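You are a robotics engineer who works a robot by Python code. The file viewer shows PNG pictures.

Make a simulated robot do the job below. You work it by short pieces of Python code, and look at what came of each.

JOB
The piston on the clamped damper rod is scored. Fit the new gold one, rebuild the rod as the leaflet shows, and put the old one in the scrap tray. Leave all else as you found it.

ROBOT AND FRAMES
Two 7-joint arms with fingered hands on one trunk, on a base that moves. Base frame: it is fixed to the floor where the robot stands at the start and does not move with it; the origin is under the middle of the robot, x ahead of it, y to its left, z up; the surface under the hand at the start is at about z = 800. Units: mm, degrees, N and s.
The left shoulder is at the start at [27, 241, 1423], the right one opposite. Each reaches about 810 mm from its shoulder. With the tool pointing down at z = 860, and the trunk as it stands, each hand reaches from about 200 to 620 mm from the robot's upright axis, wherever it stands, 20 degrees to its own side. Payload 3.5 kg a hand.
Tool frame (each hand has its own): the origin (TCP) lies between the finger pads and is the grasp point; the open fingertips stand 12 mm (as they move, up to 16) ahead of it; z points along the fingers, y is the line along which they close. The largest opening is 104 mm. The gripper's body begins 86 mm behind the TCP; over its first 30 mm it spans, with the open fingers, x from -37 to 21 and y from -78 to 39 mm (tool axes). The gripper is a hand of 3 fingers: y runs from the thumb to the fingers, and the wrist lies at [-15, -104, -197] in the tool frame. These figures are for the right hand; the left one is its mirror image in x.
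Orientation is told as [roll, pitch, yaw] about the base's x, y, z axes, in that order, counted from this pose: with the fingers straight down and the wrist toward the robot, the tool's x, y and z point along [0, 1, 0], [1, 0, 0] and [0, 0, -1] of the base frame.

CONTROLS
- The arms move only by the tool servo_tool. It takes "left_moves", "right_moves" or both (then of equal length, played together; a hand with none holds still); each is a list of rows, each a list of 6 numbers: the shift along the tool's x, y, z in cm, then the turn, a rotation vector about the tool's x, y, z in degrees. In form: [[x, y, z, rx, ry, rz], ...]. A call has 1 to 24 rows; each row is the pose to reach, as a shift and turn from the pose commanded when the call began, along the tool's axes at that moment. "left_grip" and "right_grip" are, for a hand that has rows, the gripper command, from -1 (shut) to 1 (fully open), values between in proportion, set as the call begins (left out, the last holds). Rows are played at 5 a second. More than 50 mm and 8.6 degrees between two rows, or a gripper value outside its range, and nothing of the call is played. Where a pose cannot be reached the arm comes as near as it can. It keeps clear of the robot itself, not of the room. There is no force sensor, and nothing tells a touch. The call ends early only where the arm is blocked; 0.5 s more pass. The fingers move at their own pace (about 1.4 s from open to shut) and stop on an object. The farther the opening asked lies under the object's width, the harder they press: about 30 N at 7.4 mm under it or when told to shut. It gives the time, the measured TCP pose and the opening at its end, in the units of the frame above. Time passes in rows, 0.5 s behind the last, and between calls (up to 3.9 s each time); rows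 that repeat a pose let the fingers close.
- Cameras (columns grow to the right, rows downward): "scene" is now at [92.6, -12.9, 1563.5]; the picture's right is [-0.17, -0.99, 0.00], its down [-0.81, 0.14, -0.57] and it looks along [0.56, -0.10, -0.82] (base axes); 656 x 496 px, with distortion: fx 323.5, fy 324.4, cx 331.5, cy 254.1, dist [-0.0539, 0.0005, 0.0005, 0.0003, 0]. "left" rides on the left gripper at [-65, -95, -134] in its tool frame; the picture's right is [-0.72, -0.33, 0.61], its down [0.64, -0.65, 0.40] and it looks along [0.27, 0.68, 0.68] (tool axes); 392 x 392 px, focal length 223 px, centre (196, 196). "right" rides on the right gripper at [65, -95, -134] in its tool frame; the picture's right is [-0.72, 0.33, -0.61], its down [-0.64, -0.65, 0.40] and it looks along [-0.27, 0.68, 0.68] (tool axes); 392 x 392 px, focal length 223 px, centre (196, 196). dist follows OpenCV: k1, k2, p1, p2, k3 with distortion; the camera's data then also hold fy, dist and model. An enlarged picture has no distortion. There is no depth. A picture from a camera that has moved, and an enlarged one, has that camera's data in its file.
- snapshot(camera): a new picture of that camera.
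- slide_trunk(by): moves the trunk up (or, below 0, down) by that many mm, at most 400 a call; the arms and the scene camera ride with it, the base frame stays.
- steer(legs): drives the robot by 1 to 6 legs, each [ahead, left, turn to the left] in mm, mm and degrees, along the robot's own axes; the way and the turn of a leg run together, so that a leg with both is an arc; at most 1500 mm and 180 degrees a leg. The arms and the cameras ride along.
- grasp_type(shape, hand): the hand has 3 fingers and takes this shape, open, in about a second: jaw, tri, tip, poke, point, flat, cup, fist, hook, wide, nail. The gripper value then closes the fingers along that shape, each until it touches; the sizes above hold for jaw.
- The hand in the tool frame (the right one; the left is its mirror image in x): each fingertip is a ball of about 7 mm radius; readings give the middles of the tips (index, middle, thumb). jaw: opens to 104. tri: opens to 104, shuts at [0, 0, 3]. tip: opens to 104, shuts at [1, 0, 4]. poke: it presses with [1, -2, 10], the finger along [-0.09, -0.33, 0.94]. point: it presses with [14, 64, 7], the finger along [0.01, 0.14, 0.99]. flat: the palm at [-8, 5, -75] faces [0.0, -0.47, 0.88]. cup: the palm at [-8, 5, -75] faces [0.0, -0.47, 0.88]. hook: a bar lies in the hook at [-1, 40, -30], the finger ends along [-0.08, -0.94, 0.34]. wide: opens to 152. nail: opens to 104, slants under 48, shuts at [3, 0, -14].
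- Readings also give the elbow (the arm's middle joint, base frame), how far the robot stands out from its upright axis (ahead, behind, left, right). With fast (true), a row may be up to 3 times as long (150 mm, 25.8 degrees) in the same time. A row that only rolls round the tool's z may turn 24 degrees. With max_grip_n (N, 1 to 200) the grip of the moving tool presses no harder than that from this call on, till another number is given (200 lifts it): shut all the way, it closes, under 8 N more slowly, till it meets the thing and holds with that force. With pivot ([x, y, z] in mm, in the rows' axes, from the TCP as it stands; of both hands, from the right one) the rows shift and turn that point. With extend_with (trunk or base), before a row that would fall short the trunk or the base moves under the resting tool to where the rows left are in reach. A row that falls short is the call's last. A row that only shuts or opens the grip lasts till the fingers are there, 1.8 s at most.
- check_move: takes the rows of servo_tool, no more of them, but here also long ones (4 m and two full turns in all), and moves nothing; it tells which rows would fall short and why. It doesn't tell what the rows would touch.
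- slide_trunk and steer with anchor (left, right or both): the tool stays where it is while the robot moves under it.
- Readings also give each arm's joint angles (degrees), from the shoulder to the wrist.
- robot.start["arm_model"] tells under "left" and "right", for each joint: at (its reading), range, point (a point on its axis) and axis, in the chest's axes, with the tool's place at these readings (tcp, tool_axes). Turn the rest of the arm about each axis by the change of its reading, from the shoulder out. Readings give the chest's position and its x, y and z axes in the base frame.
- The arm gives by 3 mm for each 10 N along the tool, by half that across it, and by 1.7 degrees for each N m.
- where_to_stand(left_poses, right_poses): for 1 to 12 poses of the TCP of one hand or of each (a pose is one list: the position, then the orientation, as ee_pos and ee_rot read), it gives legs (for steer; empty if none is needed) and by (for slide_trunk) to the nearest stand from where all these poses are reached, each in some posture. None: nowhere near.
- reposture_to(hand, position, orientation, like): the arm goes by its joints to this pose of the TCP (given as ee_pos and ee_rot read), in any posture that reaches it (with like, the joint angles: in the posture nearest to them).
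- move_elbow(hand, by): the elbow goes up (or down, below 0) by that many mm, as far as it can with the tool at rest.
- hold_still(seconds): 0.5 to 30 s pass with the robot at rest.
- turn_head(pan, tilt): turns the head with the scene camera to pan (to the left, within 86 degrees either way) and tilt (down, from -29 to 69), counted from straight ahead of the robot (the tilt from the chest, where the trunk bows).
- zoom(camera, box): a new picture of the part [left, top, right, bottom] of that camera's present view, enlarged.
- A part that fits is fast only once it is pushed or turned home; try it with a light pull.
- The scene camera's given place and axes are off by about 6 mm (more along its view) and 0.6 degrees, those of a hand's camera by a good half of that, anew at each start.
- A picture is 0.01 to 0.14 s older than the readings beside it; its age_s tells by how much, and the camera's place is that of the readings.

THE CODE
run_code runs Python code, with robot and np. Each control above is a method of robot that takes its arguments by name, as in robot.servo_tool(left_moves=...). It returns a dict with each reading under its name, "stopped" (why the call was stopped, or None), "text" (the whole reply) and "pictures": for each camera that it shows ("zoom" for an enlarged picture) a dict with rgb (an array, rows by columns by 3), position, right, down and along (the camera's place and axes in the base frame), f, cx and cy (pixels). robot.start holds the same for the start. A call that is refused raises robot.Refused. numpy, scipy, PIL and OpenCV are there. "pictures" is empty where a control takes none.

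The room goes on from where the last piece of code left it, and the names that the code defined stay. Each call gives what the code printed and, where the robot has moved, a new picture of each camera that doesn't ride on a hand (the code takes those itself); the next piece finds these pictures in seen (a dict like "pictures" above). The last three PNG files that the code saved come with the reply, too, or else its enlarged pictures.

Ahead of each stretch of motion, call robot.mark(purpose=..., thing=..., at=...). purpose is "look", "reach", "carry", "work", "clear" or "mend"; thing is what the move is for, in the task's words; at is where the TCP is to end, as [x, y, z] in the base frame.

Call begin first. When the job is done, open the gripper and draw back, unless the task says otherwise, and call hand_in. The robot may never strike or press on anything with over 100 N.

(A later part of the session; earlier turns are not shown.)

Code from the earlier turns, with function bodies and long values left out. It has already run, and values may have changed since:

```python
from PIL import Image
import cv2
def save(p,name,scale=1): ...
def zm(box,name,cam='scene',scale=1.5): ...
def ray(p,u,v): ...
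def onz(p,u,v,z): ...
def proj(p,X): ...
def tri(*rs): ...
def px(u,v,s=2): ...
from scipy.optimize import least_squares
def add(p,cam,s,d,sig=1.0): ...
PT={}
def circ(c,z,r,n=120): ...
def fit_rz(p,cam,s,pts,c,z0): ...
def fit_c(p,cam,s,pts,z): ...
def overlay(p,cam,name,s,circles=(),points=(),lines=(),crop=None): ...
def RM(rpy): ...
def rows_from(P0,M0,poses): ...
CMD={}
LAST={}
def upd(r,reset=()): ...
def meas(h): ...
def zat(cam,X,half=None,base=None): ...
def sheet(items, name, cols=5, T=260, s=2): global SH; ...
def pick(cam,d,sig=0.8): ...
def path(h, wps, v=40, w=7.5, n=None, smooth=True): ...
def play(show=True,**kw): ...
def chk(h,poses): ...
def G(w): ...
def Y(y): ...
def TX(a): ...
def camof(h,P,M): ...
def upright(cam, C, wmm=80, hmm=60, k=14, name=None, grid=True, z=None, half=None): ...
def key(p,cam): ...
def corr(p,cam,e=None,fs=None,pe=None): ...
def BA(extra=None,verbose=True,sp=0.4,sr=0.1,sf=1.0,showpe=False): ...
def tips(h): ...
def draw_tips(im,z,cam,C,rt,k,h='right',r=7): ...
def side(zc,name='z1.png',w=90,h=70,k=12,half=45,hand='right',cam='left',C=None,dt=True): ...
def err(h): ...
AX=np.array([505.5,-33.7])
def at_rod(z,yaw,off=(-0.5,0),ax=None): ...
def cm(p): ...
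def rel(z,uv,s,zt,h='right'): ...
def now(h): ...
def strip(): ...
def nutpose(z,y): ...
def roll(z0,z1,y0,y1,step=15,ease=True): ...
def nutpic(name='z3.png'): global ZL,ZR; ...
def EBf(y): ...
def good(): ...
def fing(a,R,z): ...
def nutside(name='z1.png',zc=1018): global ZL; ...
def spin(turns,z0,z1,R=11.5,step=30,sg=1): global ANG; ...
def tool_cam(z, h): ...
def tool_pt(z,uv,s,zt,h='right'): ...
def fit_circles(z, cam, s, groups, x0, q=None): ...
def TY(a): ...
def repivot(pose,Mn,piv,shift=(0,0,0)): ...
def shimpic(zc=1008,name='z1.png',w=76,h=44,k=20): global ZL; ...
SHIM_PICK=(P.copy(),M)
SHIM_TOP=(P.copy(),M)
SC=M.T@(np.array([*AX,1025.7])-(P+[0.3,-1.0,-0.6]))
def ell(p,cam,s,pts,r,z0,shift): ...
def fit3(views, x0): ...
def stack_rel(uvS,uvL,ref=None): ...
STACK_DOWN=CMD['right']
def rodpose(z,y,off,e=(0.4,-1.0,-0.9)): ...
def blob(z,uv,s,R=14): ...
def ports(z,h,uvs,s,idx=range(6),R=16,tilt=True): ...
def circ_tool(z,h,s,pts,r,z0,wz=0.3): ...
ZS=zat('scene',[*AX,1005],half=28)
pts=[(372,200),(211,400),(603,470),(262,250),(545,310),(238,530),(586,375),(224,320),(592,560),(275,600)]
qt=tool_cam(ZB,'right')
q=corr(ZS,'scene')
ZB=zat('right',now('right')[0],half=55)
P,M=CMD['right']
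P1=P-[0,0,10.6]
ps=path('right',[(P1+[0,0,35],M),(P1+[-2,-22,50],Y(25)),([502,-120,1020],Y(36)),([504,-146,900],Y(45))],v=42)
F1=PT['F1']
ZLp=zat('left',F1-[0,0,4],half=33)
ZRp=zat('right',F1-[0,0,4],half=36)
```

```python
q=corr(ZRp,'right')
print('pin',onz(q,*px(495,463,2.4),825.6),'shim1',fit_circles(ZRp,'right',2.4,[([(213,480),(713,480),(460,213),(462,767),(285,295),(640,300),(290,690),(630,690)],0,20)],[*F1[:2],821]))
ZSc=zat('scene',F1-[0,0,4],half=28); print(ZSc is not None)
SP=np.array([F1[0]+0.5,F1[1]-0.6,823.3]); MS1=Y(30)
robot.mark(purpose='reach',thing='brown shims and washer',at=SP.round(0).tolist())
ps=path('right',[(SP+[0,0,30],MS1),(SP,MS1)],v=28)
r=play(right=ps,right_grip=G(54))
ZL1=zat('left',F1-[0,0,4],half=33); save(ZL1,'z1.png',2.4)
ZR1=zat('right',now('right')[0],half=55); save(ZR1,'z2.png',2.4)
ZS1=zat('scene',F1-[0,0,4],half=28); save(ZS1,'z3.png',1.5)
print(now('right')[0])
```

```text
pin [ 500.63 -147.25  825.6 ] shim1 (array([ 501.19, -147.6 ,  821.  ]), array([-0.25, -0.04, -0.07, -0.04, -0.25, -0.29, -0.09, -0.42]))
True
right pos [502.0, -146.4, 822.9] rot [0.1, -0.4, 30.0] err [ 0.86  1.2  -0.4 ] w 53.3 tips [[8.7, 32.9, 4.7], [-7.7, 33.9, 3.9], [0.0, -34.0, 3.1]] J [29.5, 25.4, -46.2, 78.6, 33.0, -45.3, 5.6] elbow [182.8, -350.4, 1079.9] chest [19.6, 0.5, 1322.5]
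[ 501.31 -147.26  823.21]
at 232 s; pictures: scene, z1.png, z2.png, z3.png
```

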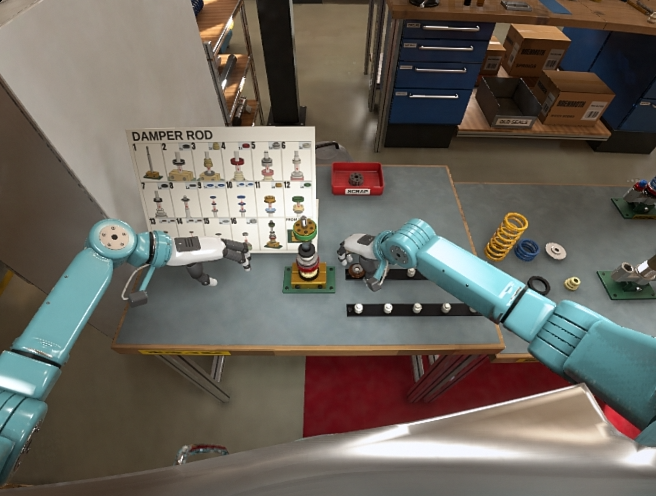

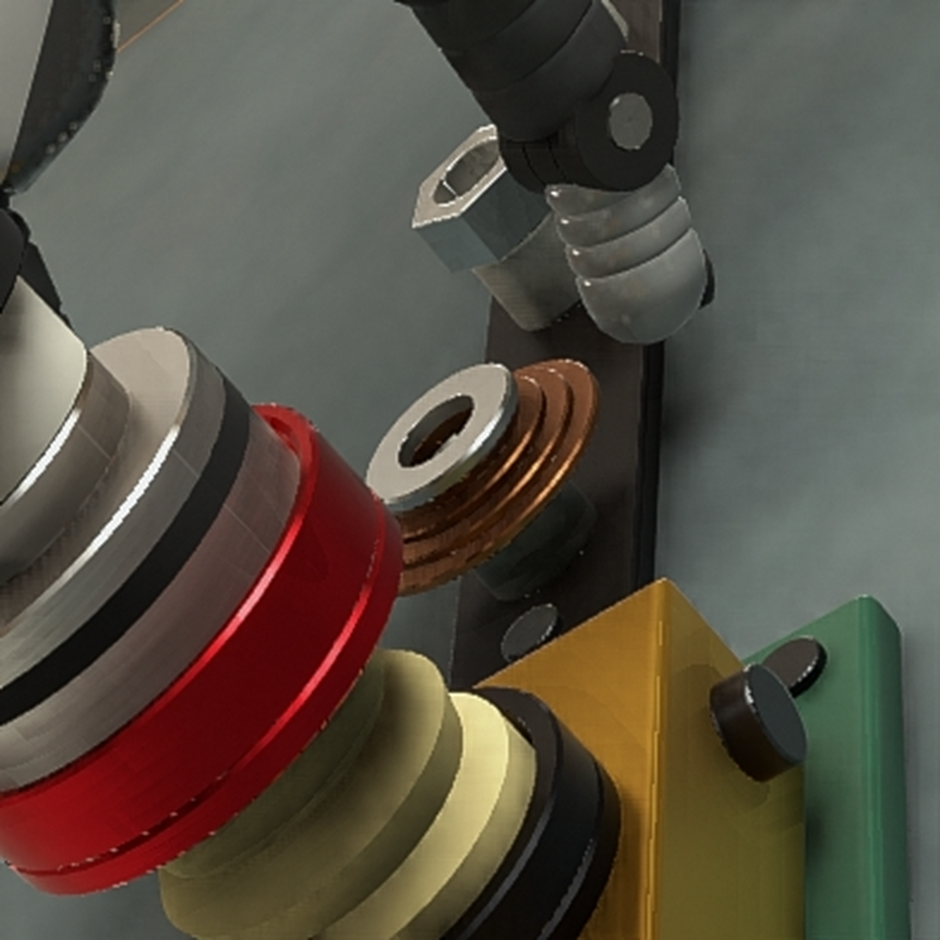

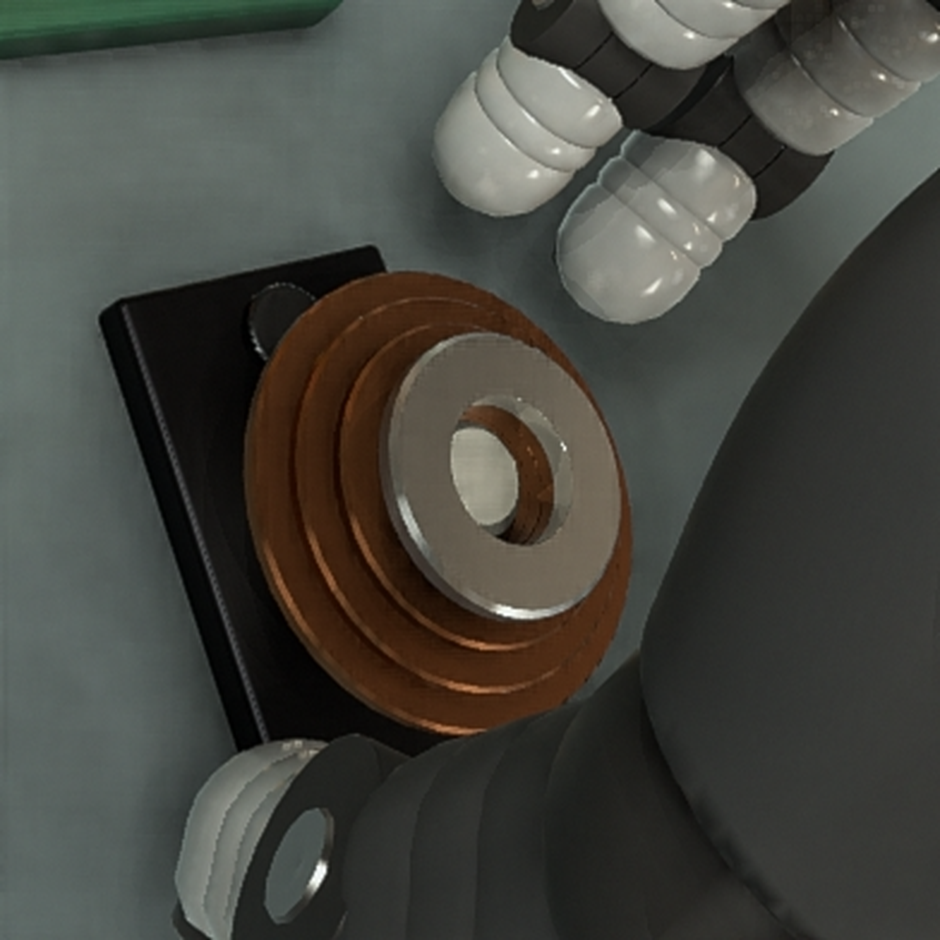

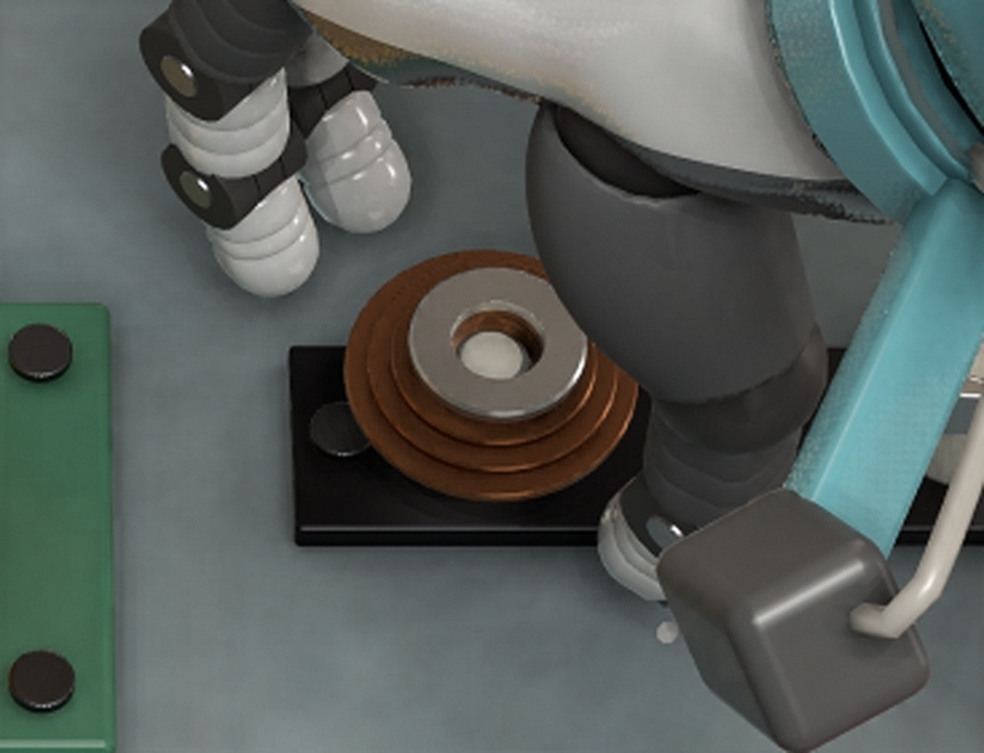

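```python
Pn,Mn=now('right'); T=np.array(LAST['right_fingertips'],float)
qt=tool_cam(ZR1,'right'); qs=corr(ZS1,'scene'); ql=corr(ZL1,'left')
print('ball px in hand cam',[(proj(qt,t)+.5)*2.4-.5 for t in T])
def solve(useS=True,useL=True):
    def f(x):
        W=x[:3]; B=x[3:].reshape(3,3); out=list((proj(qt,W)-np.array(px(511,471,2.4)))*1.0)
        out+=list(proj(qt,B[0])-np.array(px(499,150,2.4)))+list(proj(qt,B[1])-np.array(px(623,257,2.4)))
        w=lambda X:Pn+Mn@X
        if useS:
            for k,uv in[(0,(268,246)),(1,(361,184))]:
                out+=list((proj(qs,w(B[k]))-proj(qs,w(W)))-(np.array(px(*uv,1.5))-px(498,338,1.5)))
        if useL: out+=list((proj(ql,w(B[2]))-proj(ql,w(W)))-(np.array(px(641,283,2.4))-px(436,430,2.4)))
        return out+list((B-T).ravel()*1.5)
    so=least_squares(f,np.r_[0,0,-6,T.ravel()]); return so.x[:3],so.x[3:].reshape(3,3),np.abs(so.fun).max()
for a in[(1,1),(1,0),(0,1)]: print(a,solve(*a))
W=solve()[0]
pts=[(400,272),(254,470),(632,560),(290,330),(500,300),(290,620),(460,735),(590,680),(360,695)]
for dz in(7,8,9): print(dz,circ_tool(ZR1,'right',2.4,pts,19.8,W[2]+dz,3))
print('washer by readings',Mn.T@(np.array([F1[0]+.5,F1[1]-.6,829.2])-Pn))
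print(tri(ray(qs,*px(498,338,1.5)),ray(ql,*px(436,430,2.4)),ray(corr(ZRp,'right'),*px(522,463,2.4))))
```

```text
ball px in hand cam [array([493.54, 161.  ]), array([621.97, 253.43]), array([287.66, 851.03])]
(1, 1) (array([-0.93, -1.11, -5.13]), array([[  8.87,  34.06,   4.25],
       [ -7.88,  33.61,   3.93],
       [ -0.06, -34.1 ,   2.89]]), np.float64(1.7420565949908777))
(1, 0) (array([-0.51, -1.61, -5.98]), array([[  8.9 ,  33.93,   4.18],
       [ -7.84,  33.49,   3.86],
       [  0.  , -34.  ,   3.1 ]]), np.float64(1.5520519404721682))
(0, 1) (array([-0.99, -0.9 , -4.94]), array([[  8.95,  33.71,   4.06],
       [ -7.95,  33.7 ,   3.95],
       [ -0.07, -33.92,   3.02]]), np.float64(1.2152052623423373))
7 (array([-0.24, -1.57,  1.87]), np.float64(0.3329289874793915))
8 (array([-0.68, -0.97,  2.85]), np.float64(0.380641211339686))
9 (array([-1.11, -0.38,  3.83]), np.float64(0.4754472695822649))
washer by readings [-0.2  -0.27 -5.99]
(array([ 501.08, -147.87,  829.19]), [0.6047621987694661, 0.37092758807925896, 0.25732566631233184])
at 232 s; pictures: none, as the robot has not moved
```

```python
P,M=CMD['right']; P1=P+M@[-0.4,-0.4,0.2]
r=play(right=[(P1,M)]*6,right_grip=-1,max_grip_n=3)
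ZL2=zat('left',F1-[0,0,4],half=33); save(ZL2,'z1.png',2.4)
ZR2=zat('right',now('right')[0],half=55); save(ZR2,'z2.png',2.4)
ZS2=zat('scene',F1-[0,0,4],half=28); save(ZS2,'z3.png',1.5)
```

```text
right pos [501.6, -147.4, 824.3] rot [0.1, -0.4, 30.0] err [0.6  0.74 1.2 ] w 33.9 tips [[8.8, 21.8, 4.0], [-8.5, 22.7, 3.1], [-0.3, -27.1, 3.2]] J [29.4, 25.6, -46.2, 78.6, 33.1, -45.2, 5.5] elbow [176.9, -351.6, 1077.4] chest [19.6, 0.5, 1322.5]
at 234 s; pictures: scene, z1.png, z2.png, z3.png
```

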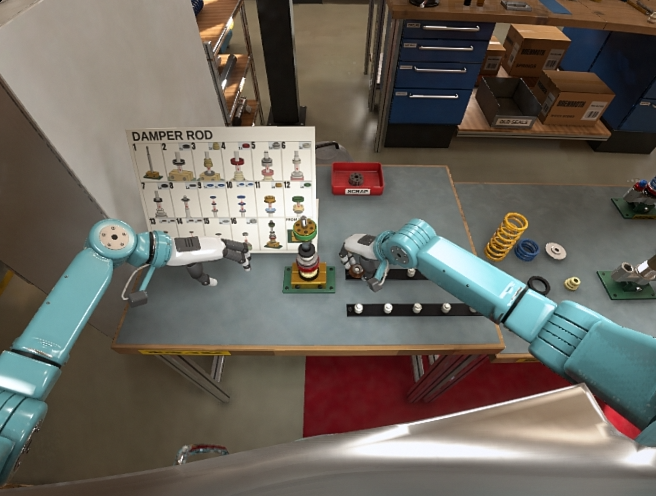

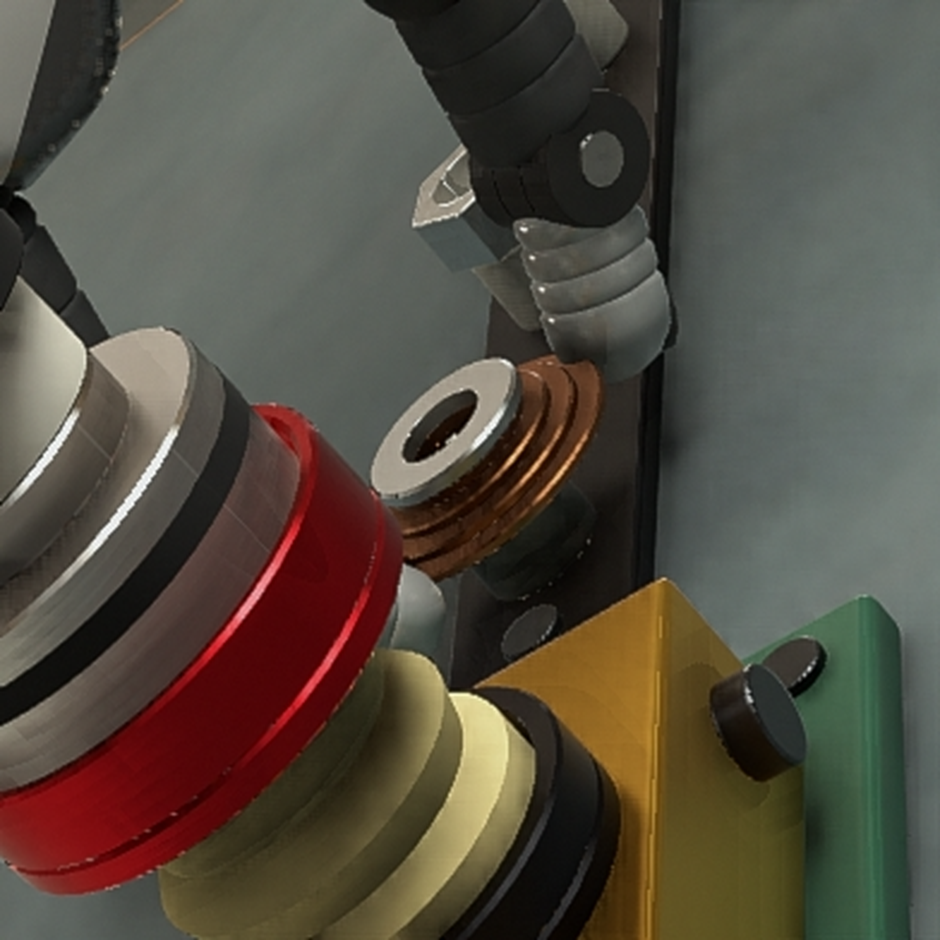

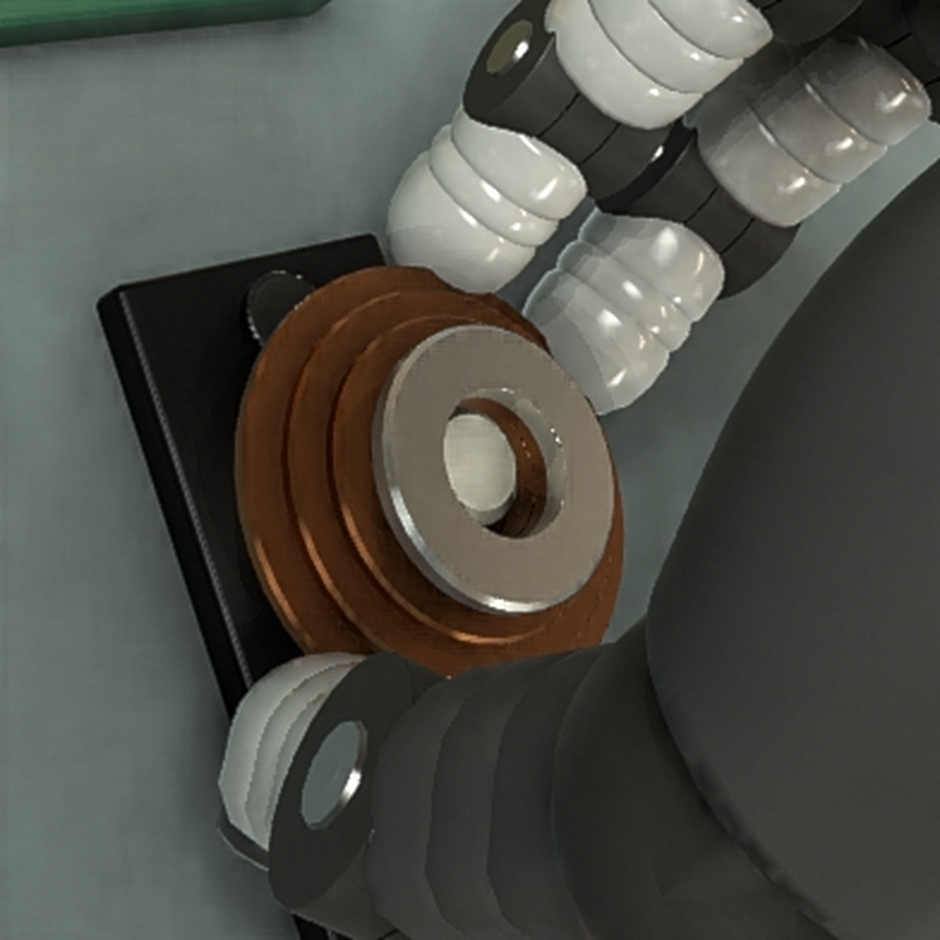

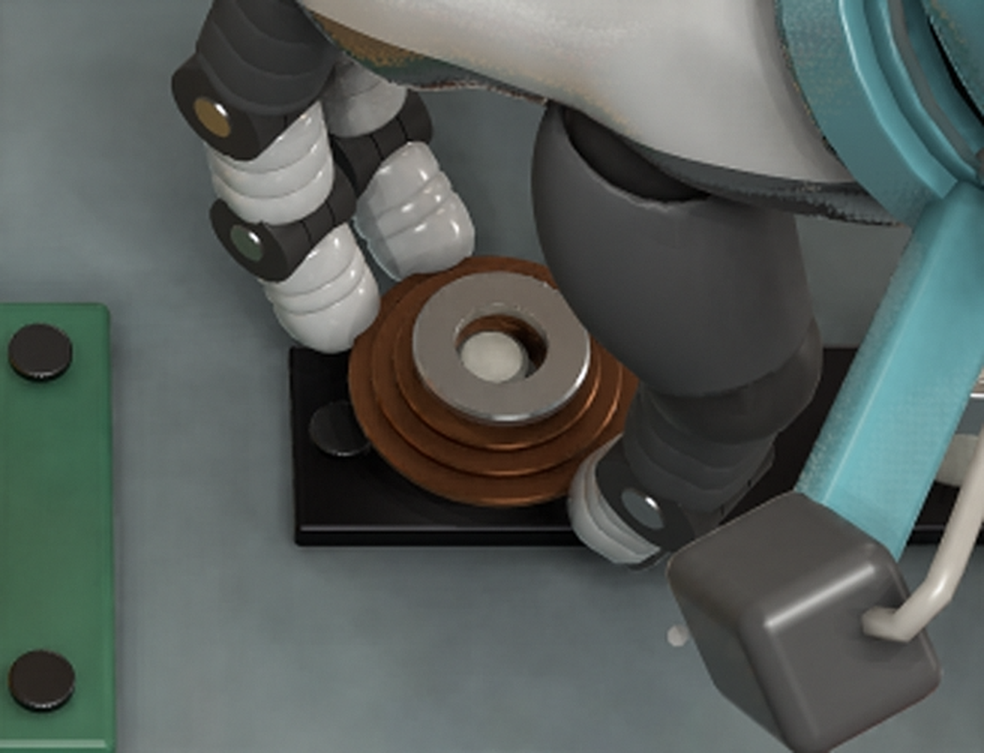

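```python
P,M=CMD['right']
robot.mark(purpose='carry',thing='brown shims and washer',at=[505,-33,1008])
r=play(right=[(P+[0,0,d],M) for d in(1.5,3.5,5.5)])
ZL3=zat('left',F1-[0,0,4],half=33); save(ZL3,'z1.png',2.4)
ZR3=zat('right',now('right')[0],half=55); save(ZR3,'z2.png',2.4)
```

```text
right pos [502.2, -147.8, 829.6] rot [0.1, -0.5, 30.0] err [1.2  0.34 1.  ] w 34.1 tips [[9.0, 23.4, 3.8], [-8.5, 22.7, 3.1], [-0.3, -27.1, 3.2]] J [29.3, 26.1, -45.9, 80.2, 33.1, -46.2, 6.0] elbow [181.7, -355.6, 1078.2] chest [19.6, 0.5, 1322.5]
at 235 s; pictures: scene, z1.png, z2.png
```

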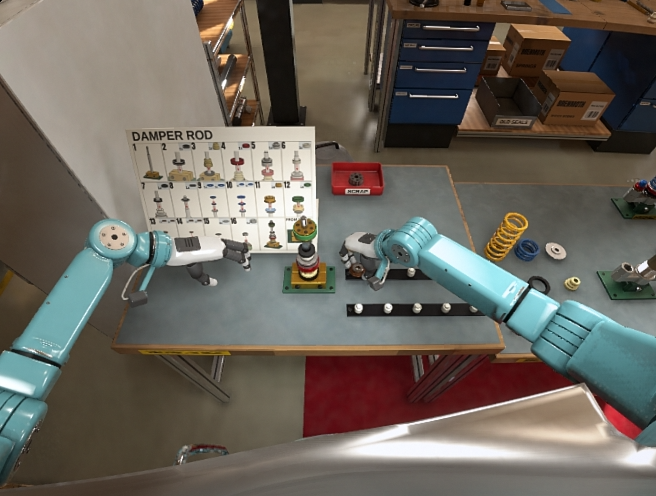

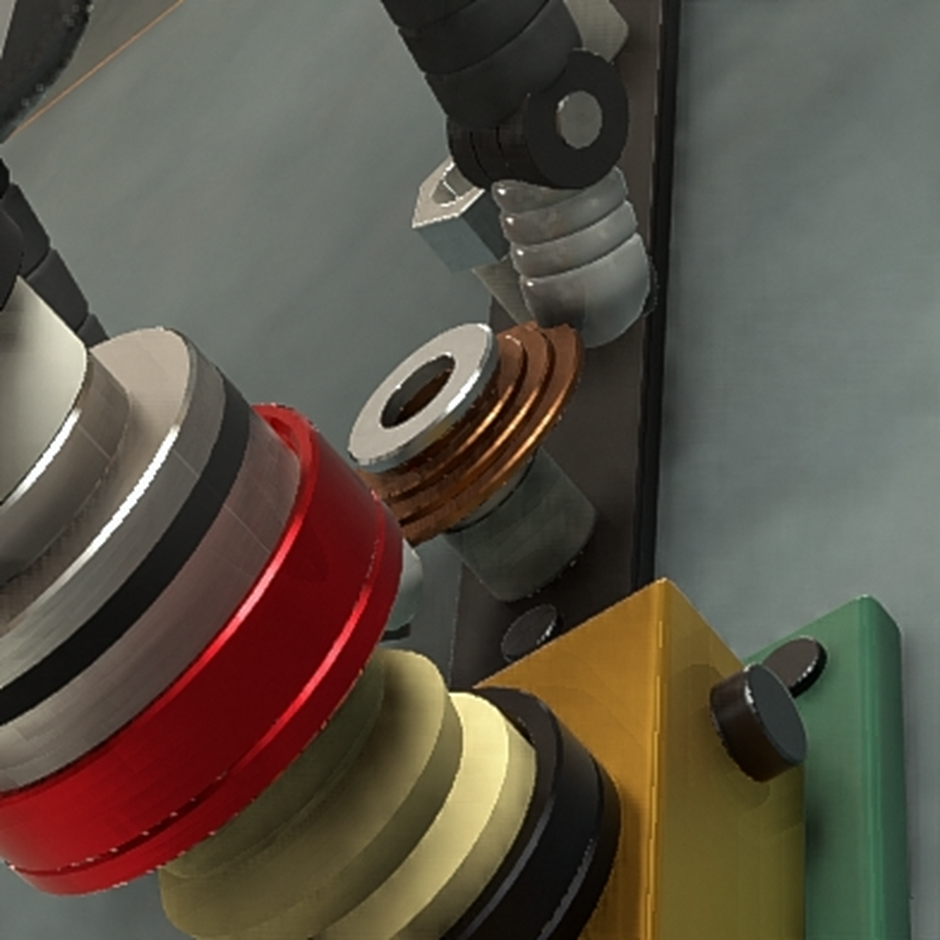

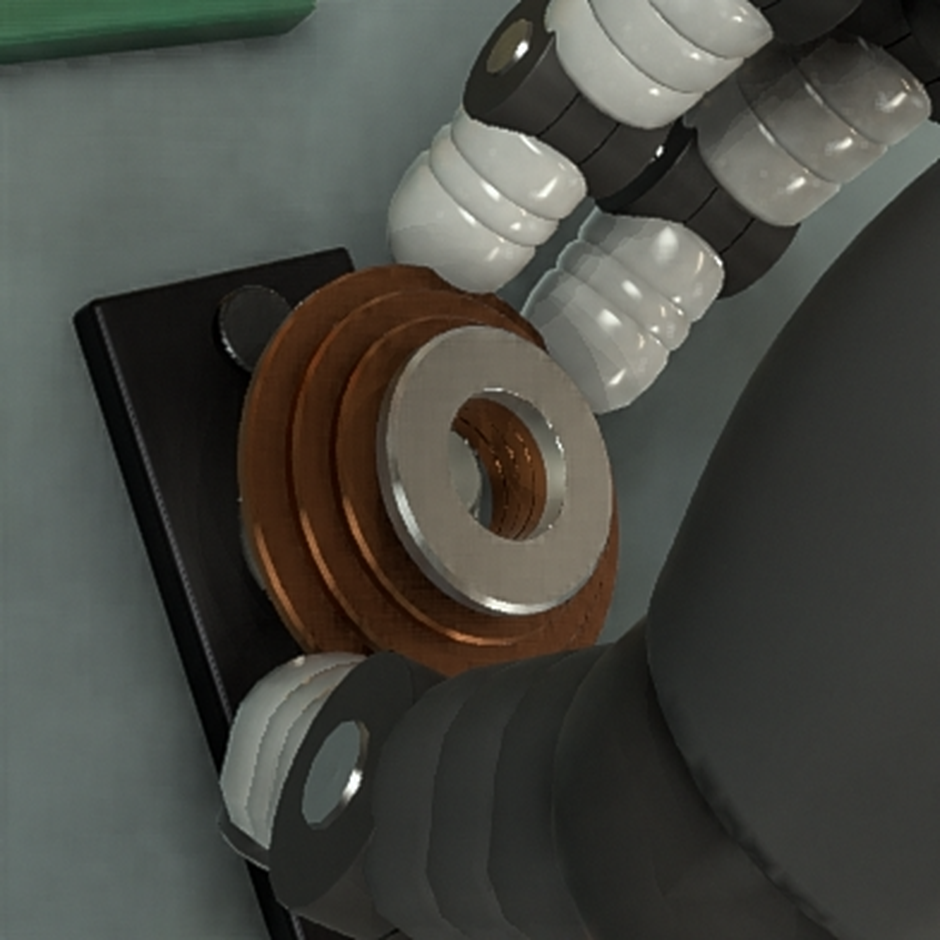

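```python
ZR4=zat('right',now('right')[0],half=55)
P,M=CMD['right']
r=play(right=[(P+[0,0,d],M) for d in(2,6,10,12)])
ZR5=zat('right',now('right')[0],half=55)
def crop(z,s=3): return cv2.resize(z['rgb'][95:300,85:275],None,fx=s,fy=s,interpolation=cv2.INTER_CUBIC)
Image.fromarray(np.vstack([np.hstack([crop(ZR2),crop(ZR3)]),np.hstack([crop(ZR4),crop(ZR5)])])).save('z1.png')
def edges(z):
    im=z['rgb'].astype(float); g=im[...,0]-im[...,2]; out=[]
    for v in(190,225):
        row=g[v,85:275]; i=np.where(row>25)[0]; out+=[i.min()+85,i.max()+85]
    return out
for z in(ZR2,ZR3,ZR4,ZR5): print(edges(z))
```

```text
right pos [501.3, -148.7, 840.0] rot [0.0, -0.4, 30.0] err [ 0.3  -0.56 -0.6 ] w 34.1 tips [[8.4, 24.2, 3.9], [-8.5, 22.7, 3.1], [-0.3, -27.1, 3.2]] J [29.7, 26.9, -45.5, 82.4, 33.2, -48.1, 6.7] elbow [181.9, -357.7, 1083.3] chest [19.6, 0.5, 1322.5]
[np.int64(98), np.int64(254), np.int64(103), np.int64(259)]
[np.int64(100), np.int64(226), np.int64(104), np.int64(257)]
[np.int64(100), np.int64(226), np.int64(104), np.int64(257)]
[np.int64(98), np.int64(248), np.int64(103), np.int64(258)]
at 236 s; pictures: scene, z1.png
```

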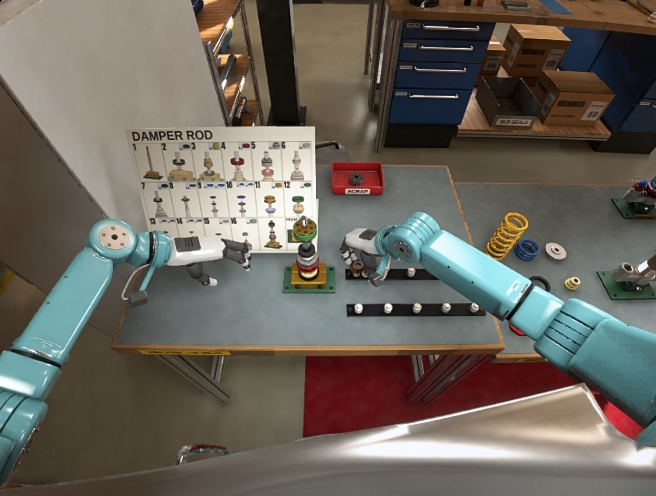

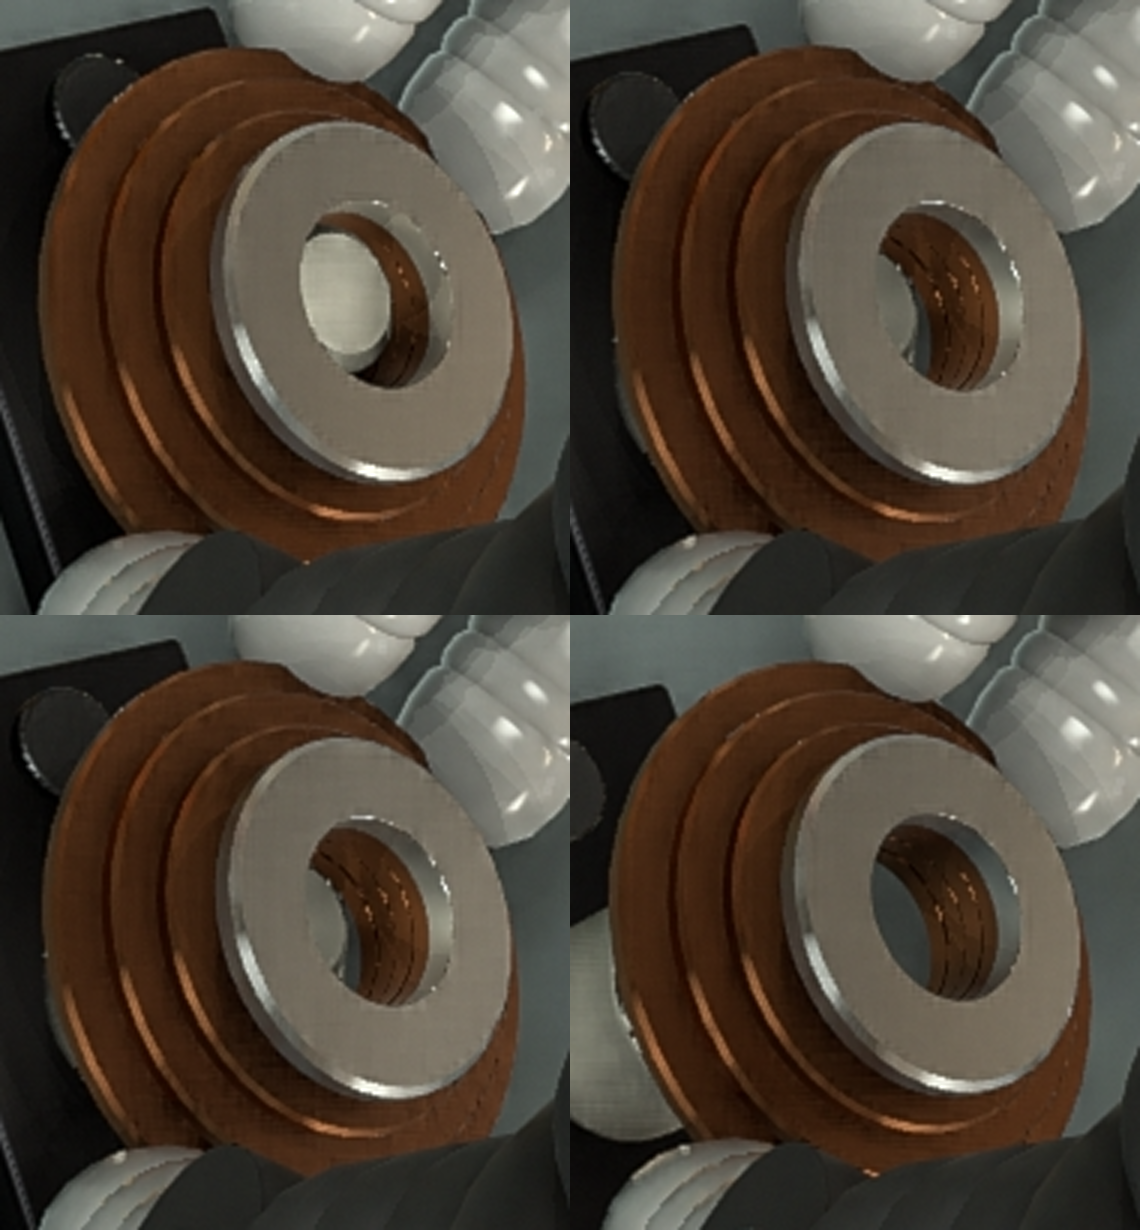

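```python
pts=[(395,264),(243,470),(621,550),(283,325),(280,610),(600,640),(256,380),(256,560)]
sc,e=circ_tool(ZR5,'right',2.4,pts,19.8,2.9,3); print(sc,e)
P,M=CMD['right']; tgt=rodpose(1037.5,21,(sc[0],sc[1]),e=(1.0,-0.2,-0.2))
ps=path('right',[([502,-140,930],Y(28)),([503,-112,1020],Y(25)),([504,-70,1050],Y(22)),(tgt[0]+[0,-3,9],Y(21)),tgt],v=22)
print(len(ps)); print(np.array([p for p,_ in ps]).round(0))
r=play(right=ps)
side(1030,'z1.png',w=76,h=44,k=14,dt=False)
ZR6=zat('right',now('right')[0],half=55); save(ZR6,'z2.png',2.4)
ZS6=zat('scene',[*AX,1025],half=28); save(ZS6,'z3.png',1.5)
```

```text
[ 0.4  -1.    2.89] 0.3323958855100244
17
[[ 501. -148.  843.]
 [ 501. -148.  852.]
 [ 501. -147.  866.]
 [ 502. -146.  886.]
 [ 502. -143.  907.]
 [ 502. -140.  927.]
 [ 502. -137.  948.]
 [ 502. -132.  970.]
 [ 503. -126.  991.]
 [ 503. -118. 1010.]
 [ 503. -108. 1026.]
 [ 503.  -91. 1042.]
 [ 504.  -71. 1050.]
 [ 505.  -50. 1049.]
 [ 506.  -37. 1047.]
 [ 506.  -34. 1041.]
 [ 506.  -34. 1038.]]
right pos [507.1, -35.2, 1037.4] rot [0.1, -0.4, 20.9] err [ 1.52 -1.69 -0.3 ] w 33.6 tips [[7.6, 21.5, 3.8], [-8.3, 21.9, 4.0], [-0.3, -27.1, 3.2]] J [47.0, 13.7, -47.3, 100.9, 23.8, -86.8, 32.1] elbow [260.3, -291.3, 1118.9] chest [19.6, 0.5, 1322.5]
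at 240 s; pictures: scene, z1.png, z2.png, z3.png
```

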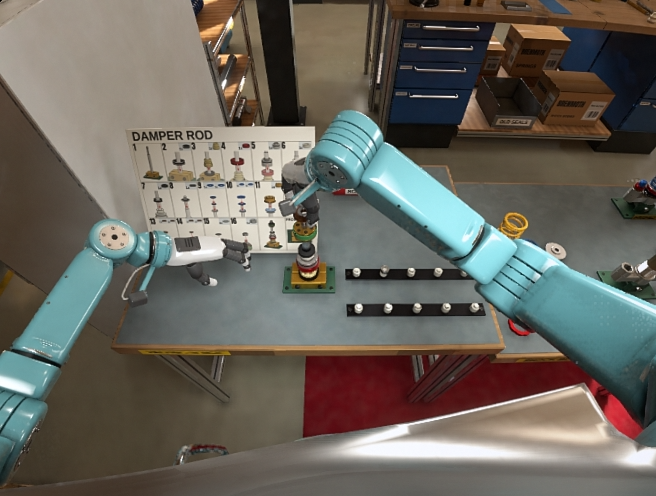

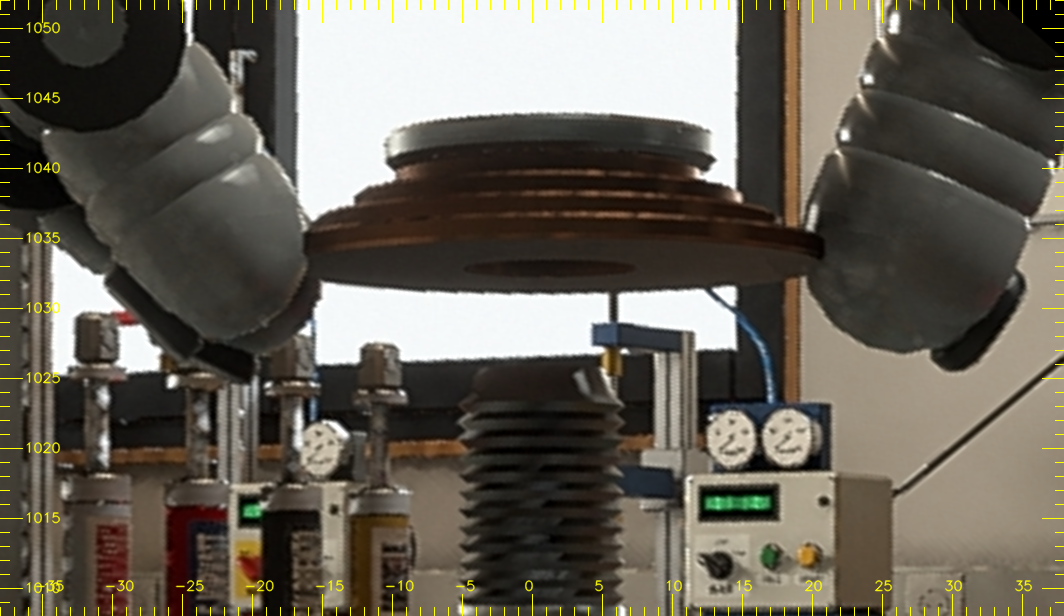

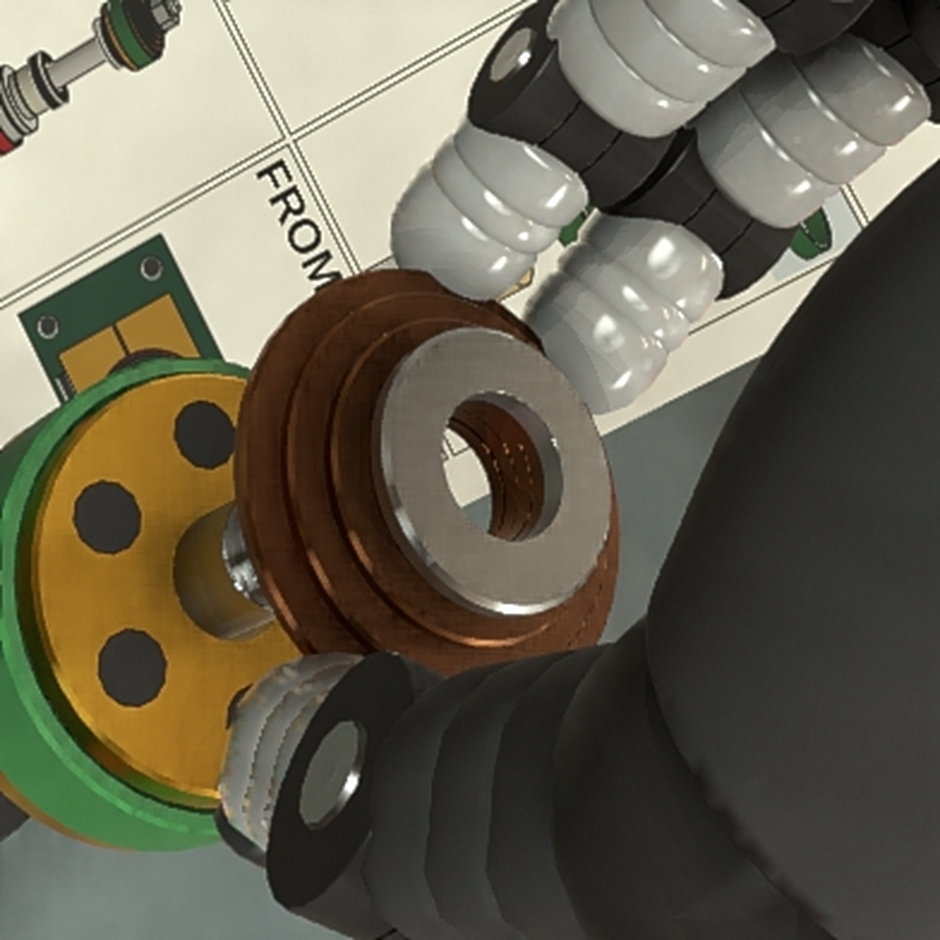

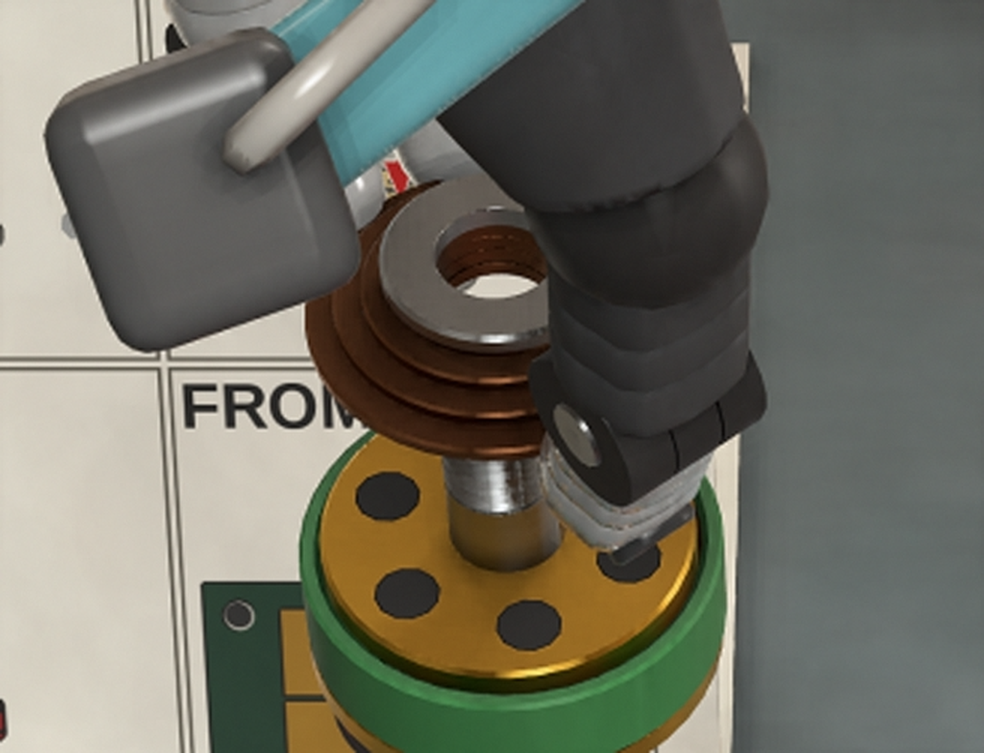

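```python
q=corr(ZS6,'scene')
w,res=fit_circles(ZS6,'scene',1.5,[([(435,254),(497,207),(497,297),(452,222),(455,286),(540,285)],0,6.3),([(382,255),(495,341),(415,315),(410,200)],0,11.6)],[*AX,1043.8]); print(w,res)
rf,res=fit_circles(ZS6,'scene',1.5,[([(449,527),(563,525),(508,570),(468,559),(548,556)],0,6.0)],[*AX,1000.9]); print(rf,res)
print(fit_circles(ZS6,'scene',1.5,[([(305,312),(495,460),(345,400),(410,445)],0,19.8)],[*AX,1035.2]))
qt=tool_cam(ZR6,'right')
wz=-4.6; wt=onz(qt,*px(503,465,2.4),wz)
pc,e=circ_tool(ZR6,'right',2.4,[(174,570),(185,535),(190,615),(230,638),(215,507)],6.0,wz+42.9,3); print(wt,pc,e,(pc-wt)[:2])
```

```text
[ 505.57  -35.24 1043.8 ] [-0.04  0.07 -0.19  0.08 -0.22  0.15  0.08  0.48  0.01  0.19]
[ 505.28  -33.53 1000.9 ] [ 0.26  0.12 -0.03 -0.06  0.13]
(array([ 505.16,  -34.94, 1035.2 ]), array([ 0.32,  0.23, -0.42,  0.03]))
[-0.27 -0.68 -4.6 ] [ 1.38 -0.74 38.3 ] 0.4936389668976844 [ 1.65 -0.06]
at 240 s; pictures: none, as the robot has not moved
```

```python
P,M=CMD['right']; P1=P+M@[1.6,0.3,0]
r=play(right=[(P1-[0,0,d],M) for d in(1.5,4,5.5)])
side(1028,'z1.png',w=76,h=44,k=14,dt=False)
ZR6=zat('right',now('right')[0],half=55); save(ZR6,'z2.png',2.4)
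ZS6=zat('scene',[*AX,1025],half=28); save(ZS6,'z3.png',1.5)
```

```text
right pos [506.1, -32.0, 1034.4] rot [0.1, -0.5, 21.0] err [ 0.82 -0.09  2.2 ] w 33.6 tips [[7.6, 21.5, 3.8], [-8.3, 21.9, 4.0], [-0.3, -27.1, 3.2]] J [46.6, 13.6, -47.6, 100.7, 23.4, -86.3, 32.2] elbow [260.5, -289.7, 1120.9] chest [19.6, 0.5, 1322.5]
at 241 s; pictures: scene, z1.png, z2.png, z3.png
```

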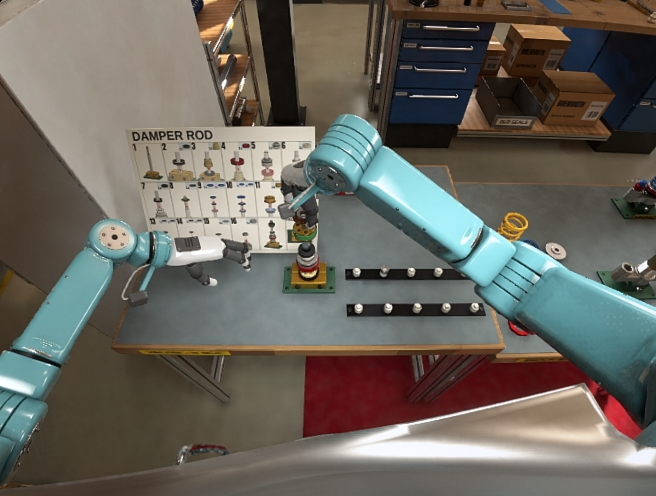

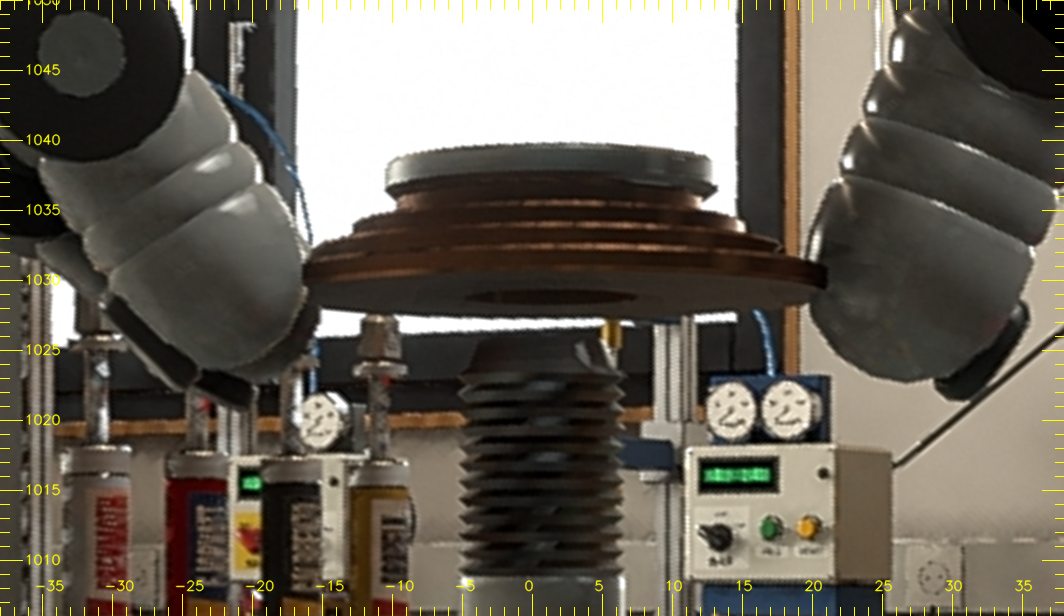

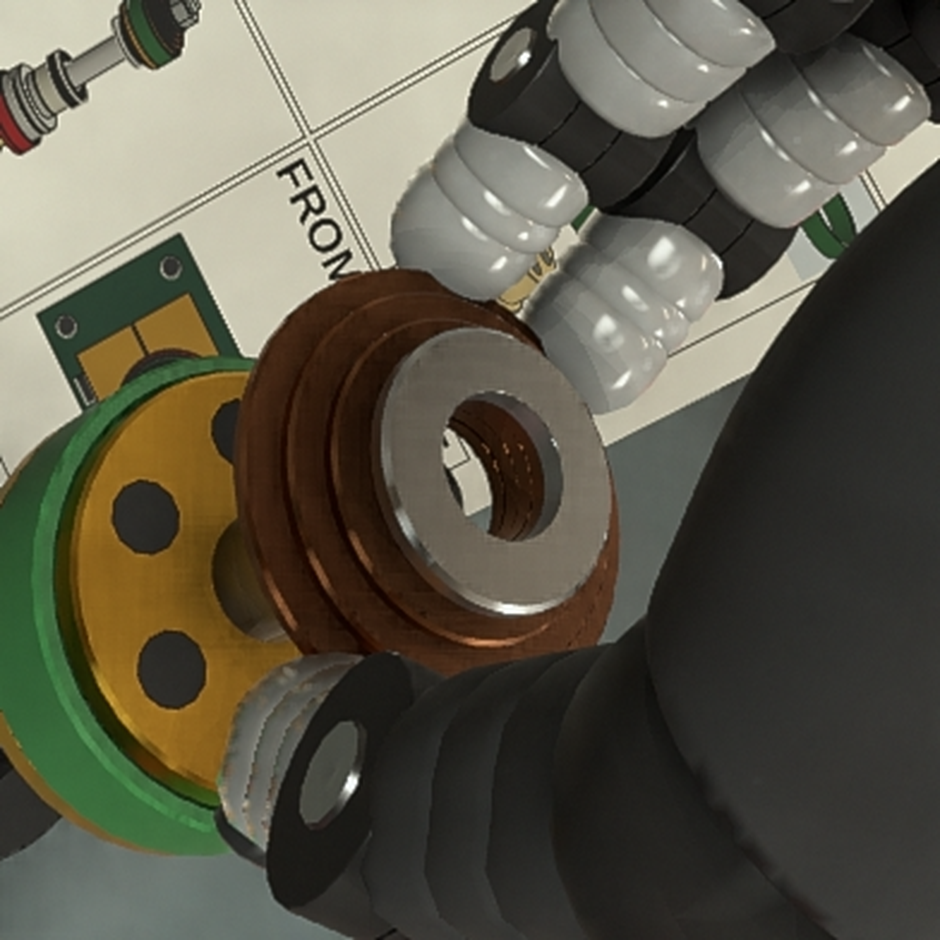

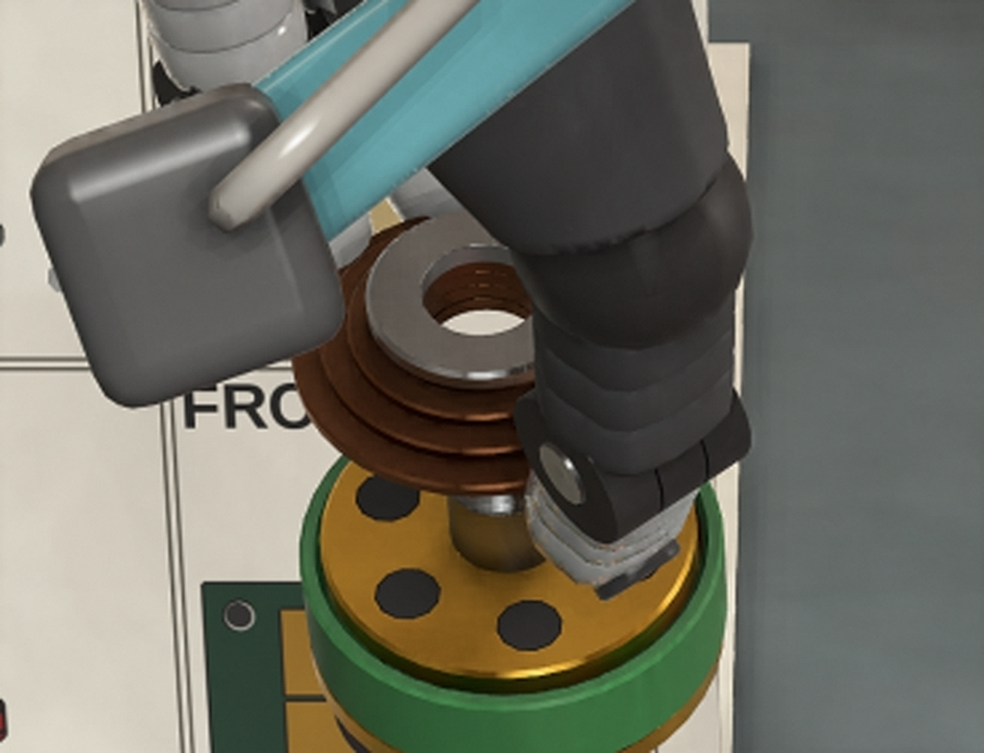

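```python
P,M=CMD['right']; P1=P+M@[0.05,0.55,0]
r=play(right=[(P1-[0,0,d],M) for d in(1,2.5,4,5.5,7,8.5)])
side(1024,'z1.png',w=76,h=44,k=14,dt=False)
ZR6=zat('right',now('right')[0],half=55); save(ZR6,'z2.png',2.4)
```

```text
right pos [506.7, -32.0, 1024.7] rot [0.1, -0.4, 21.0] err [ 0.92 -0.33  1.  ] w 33.2 tips [[8.7, 22.6, 3.8], [-7.4, 20.2, 3.8], [-0.3, -27.1, 3.2]] J [45.8, 13.6, -48.0, 99.8, 22.8, -84.8, 32.1] elbow [253.5, -291.7, 1115.5] chest [19.2, 0.4, 1322.6]
at 243 s; pictures: scene, z1.png, z2.png
```

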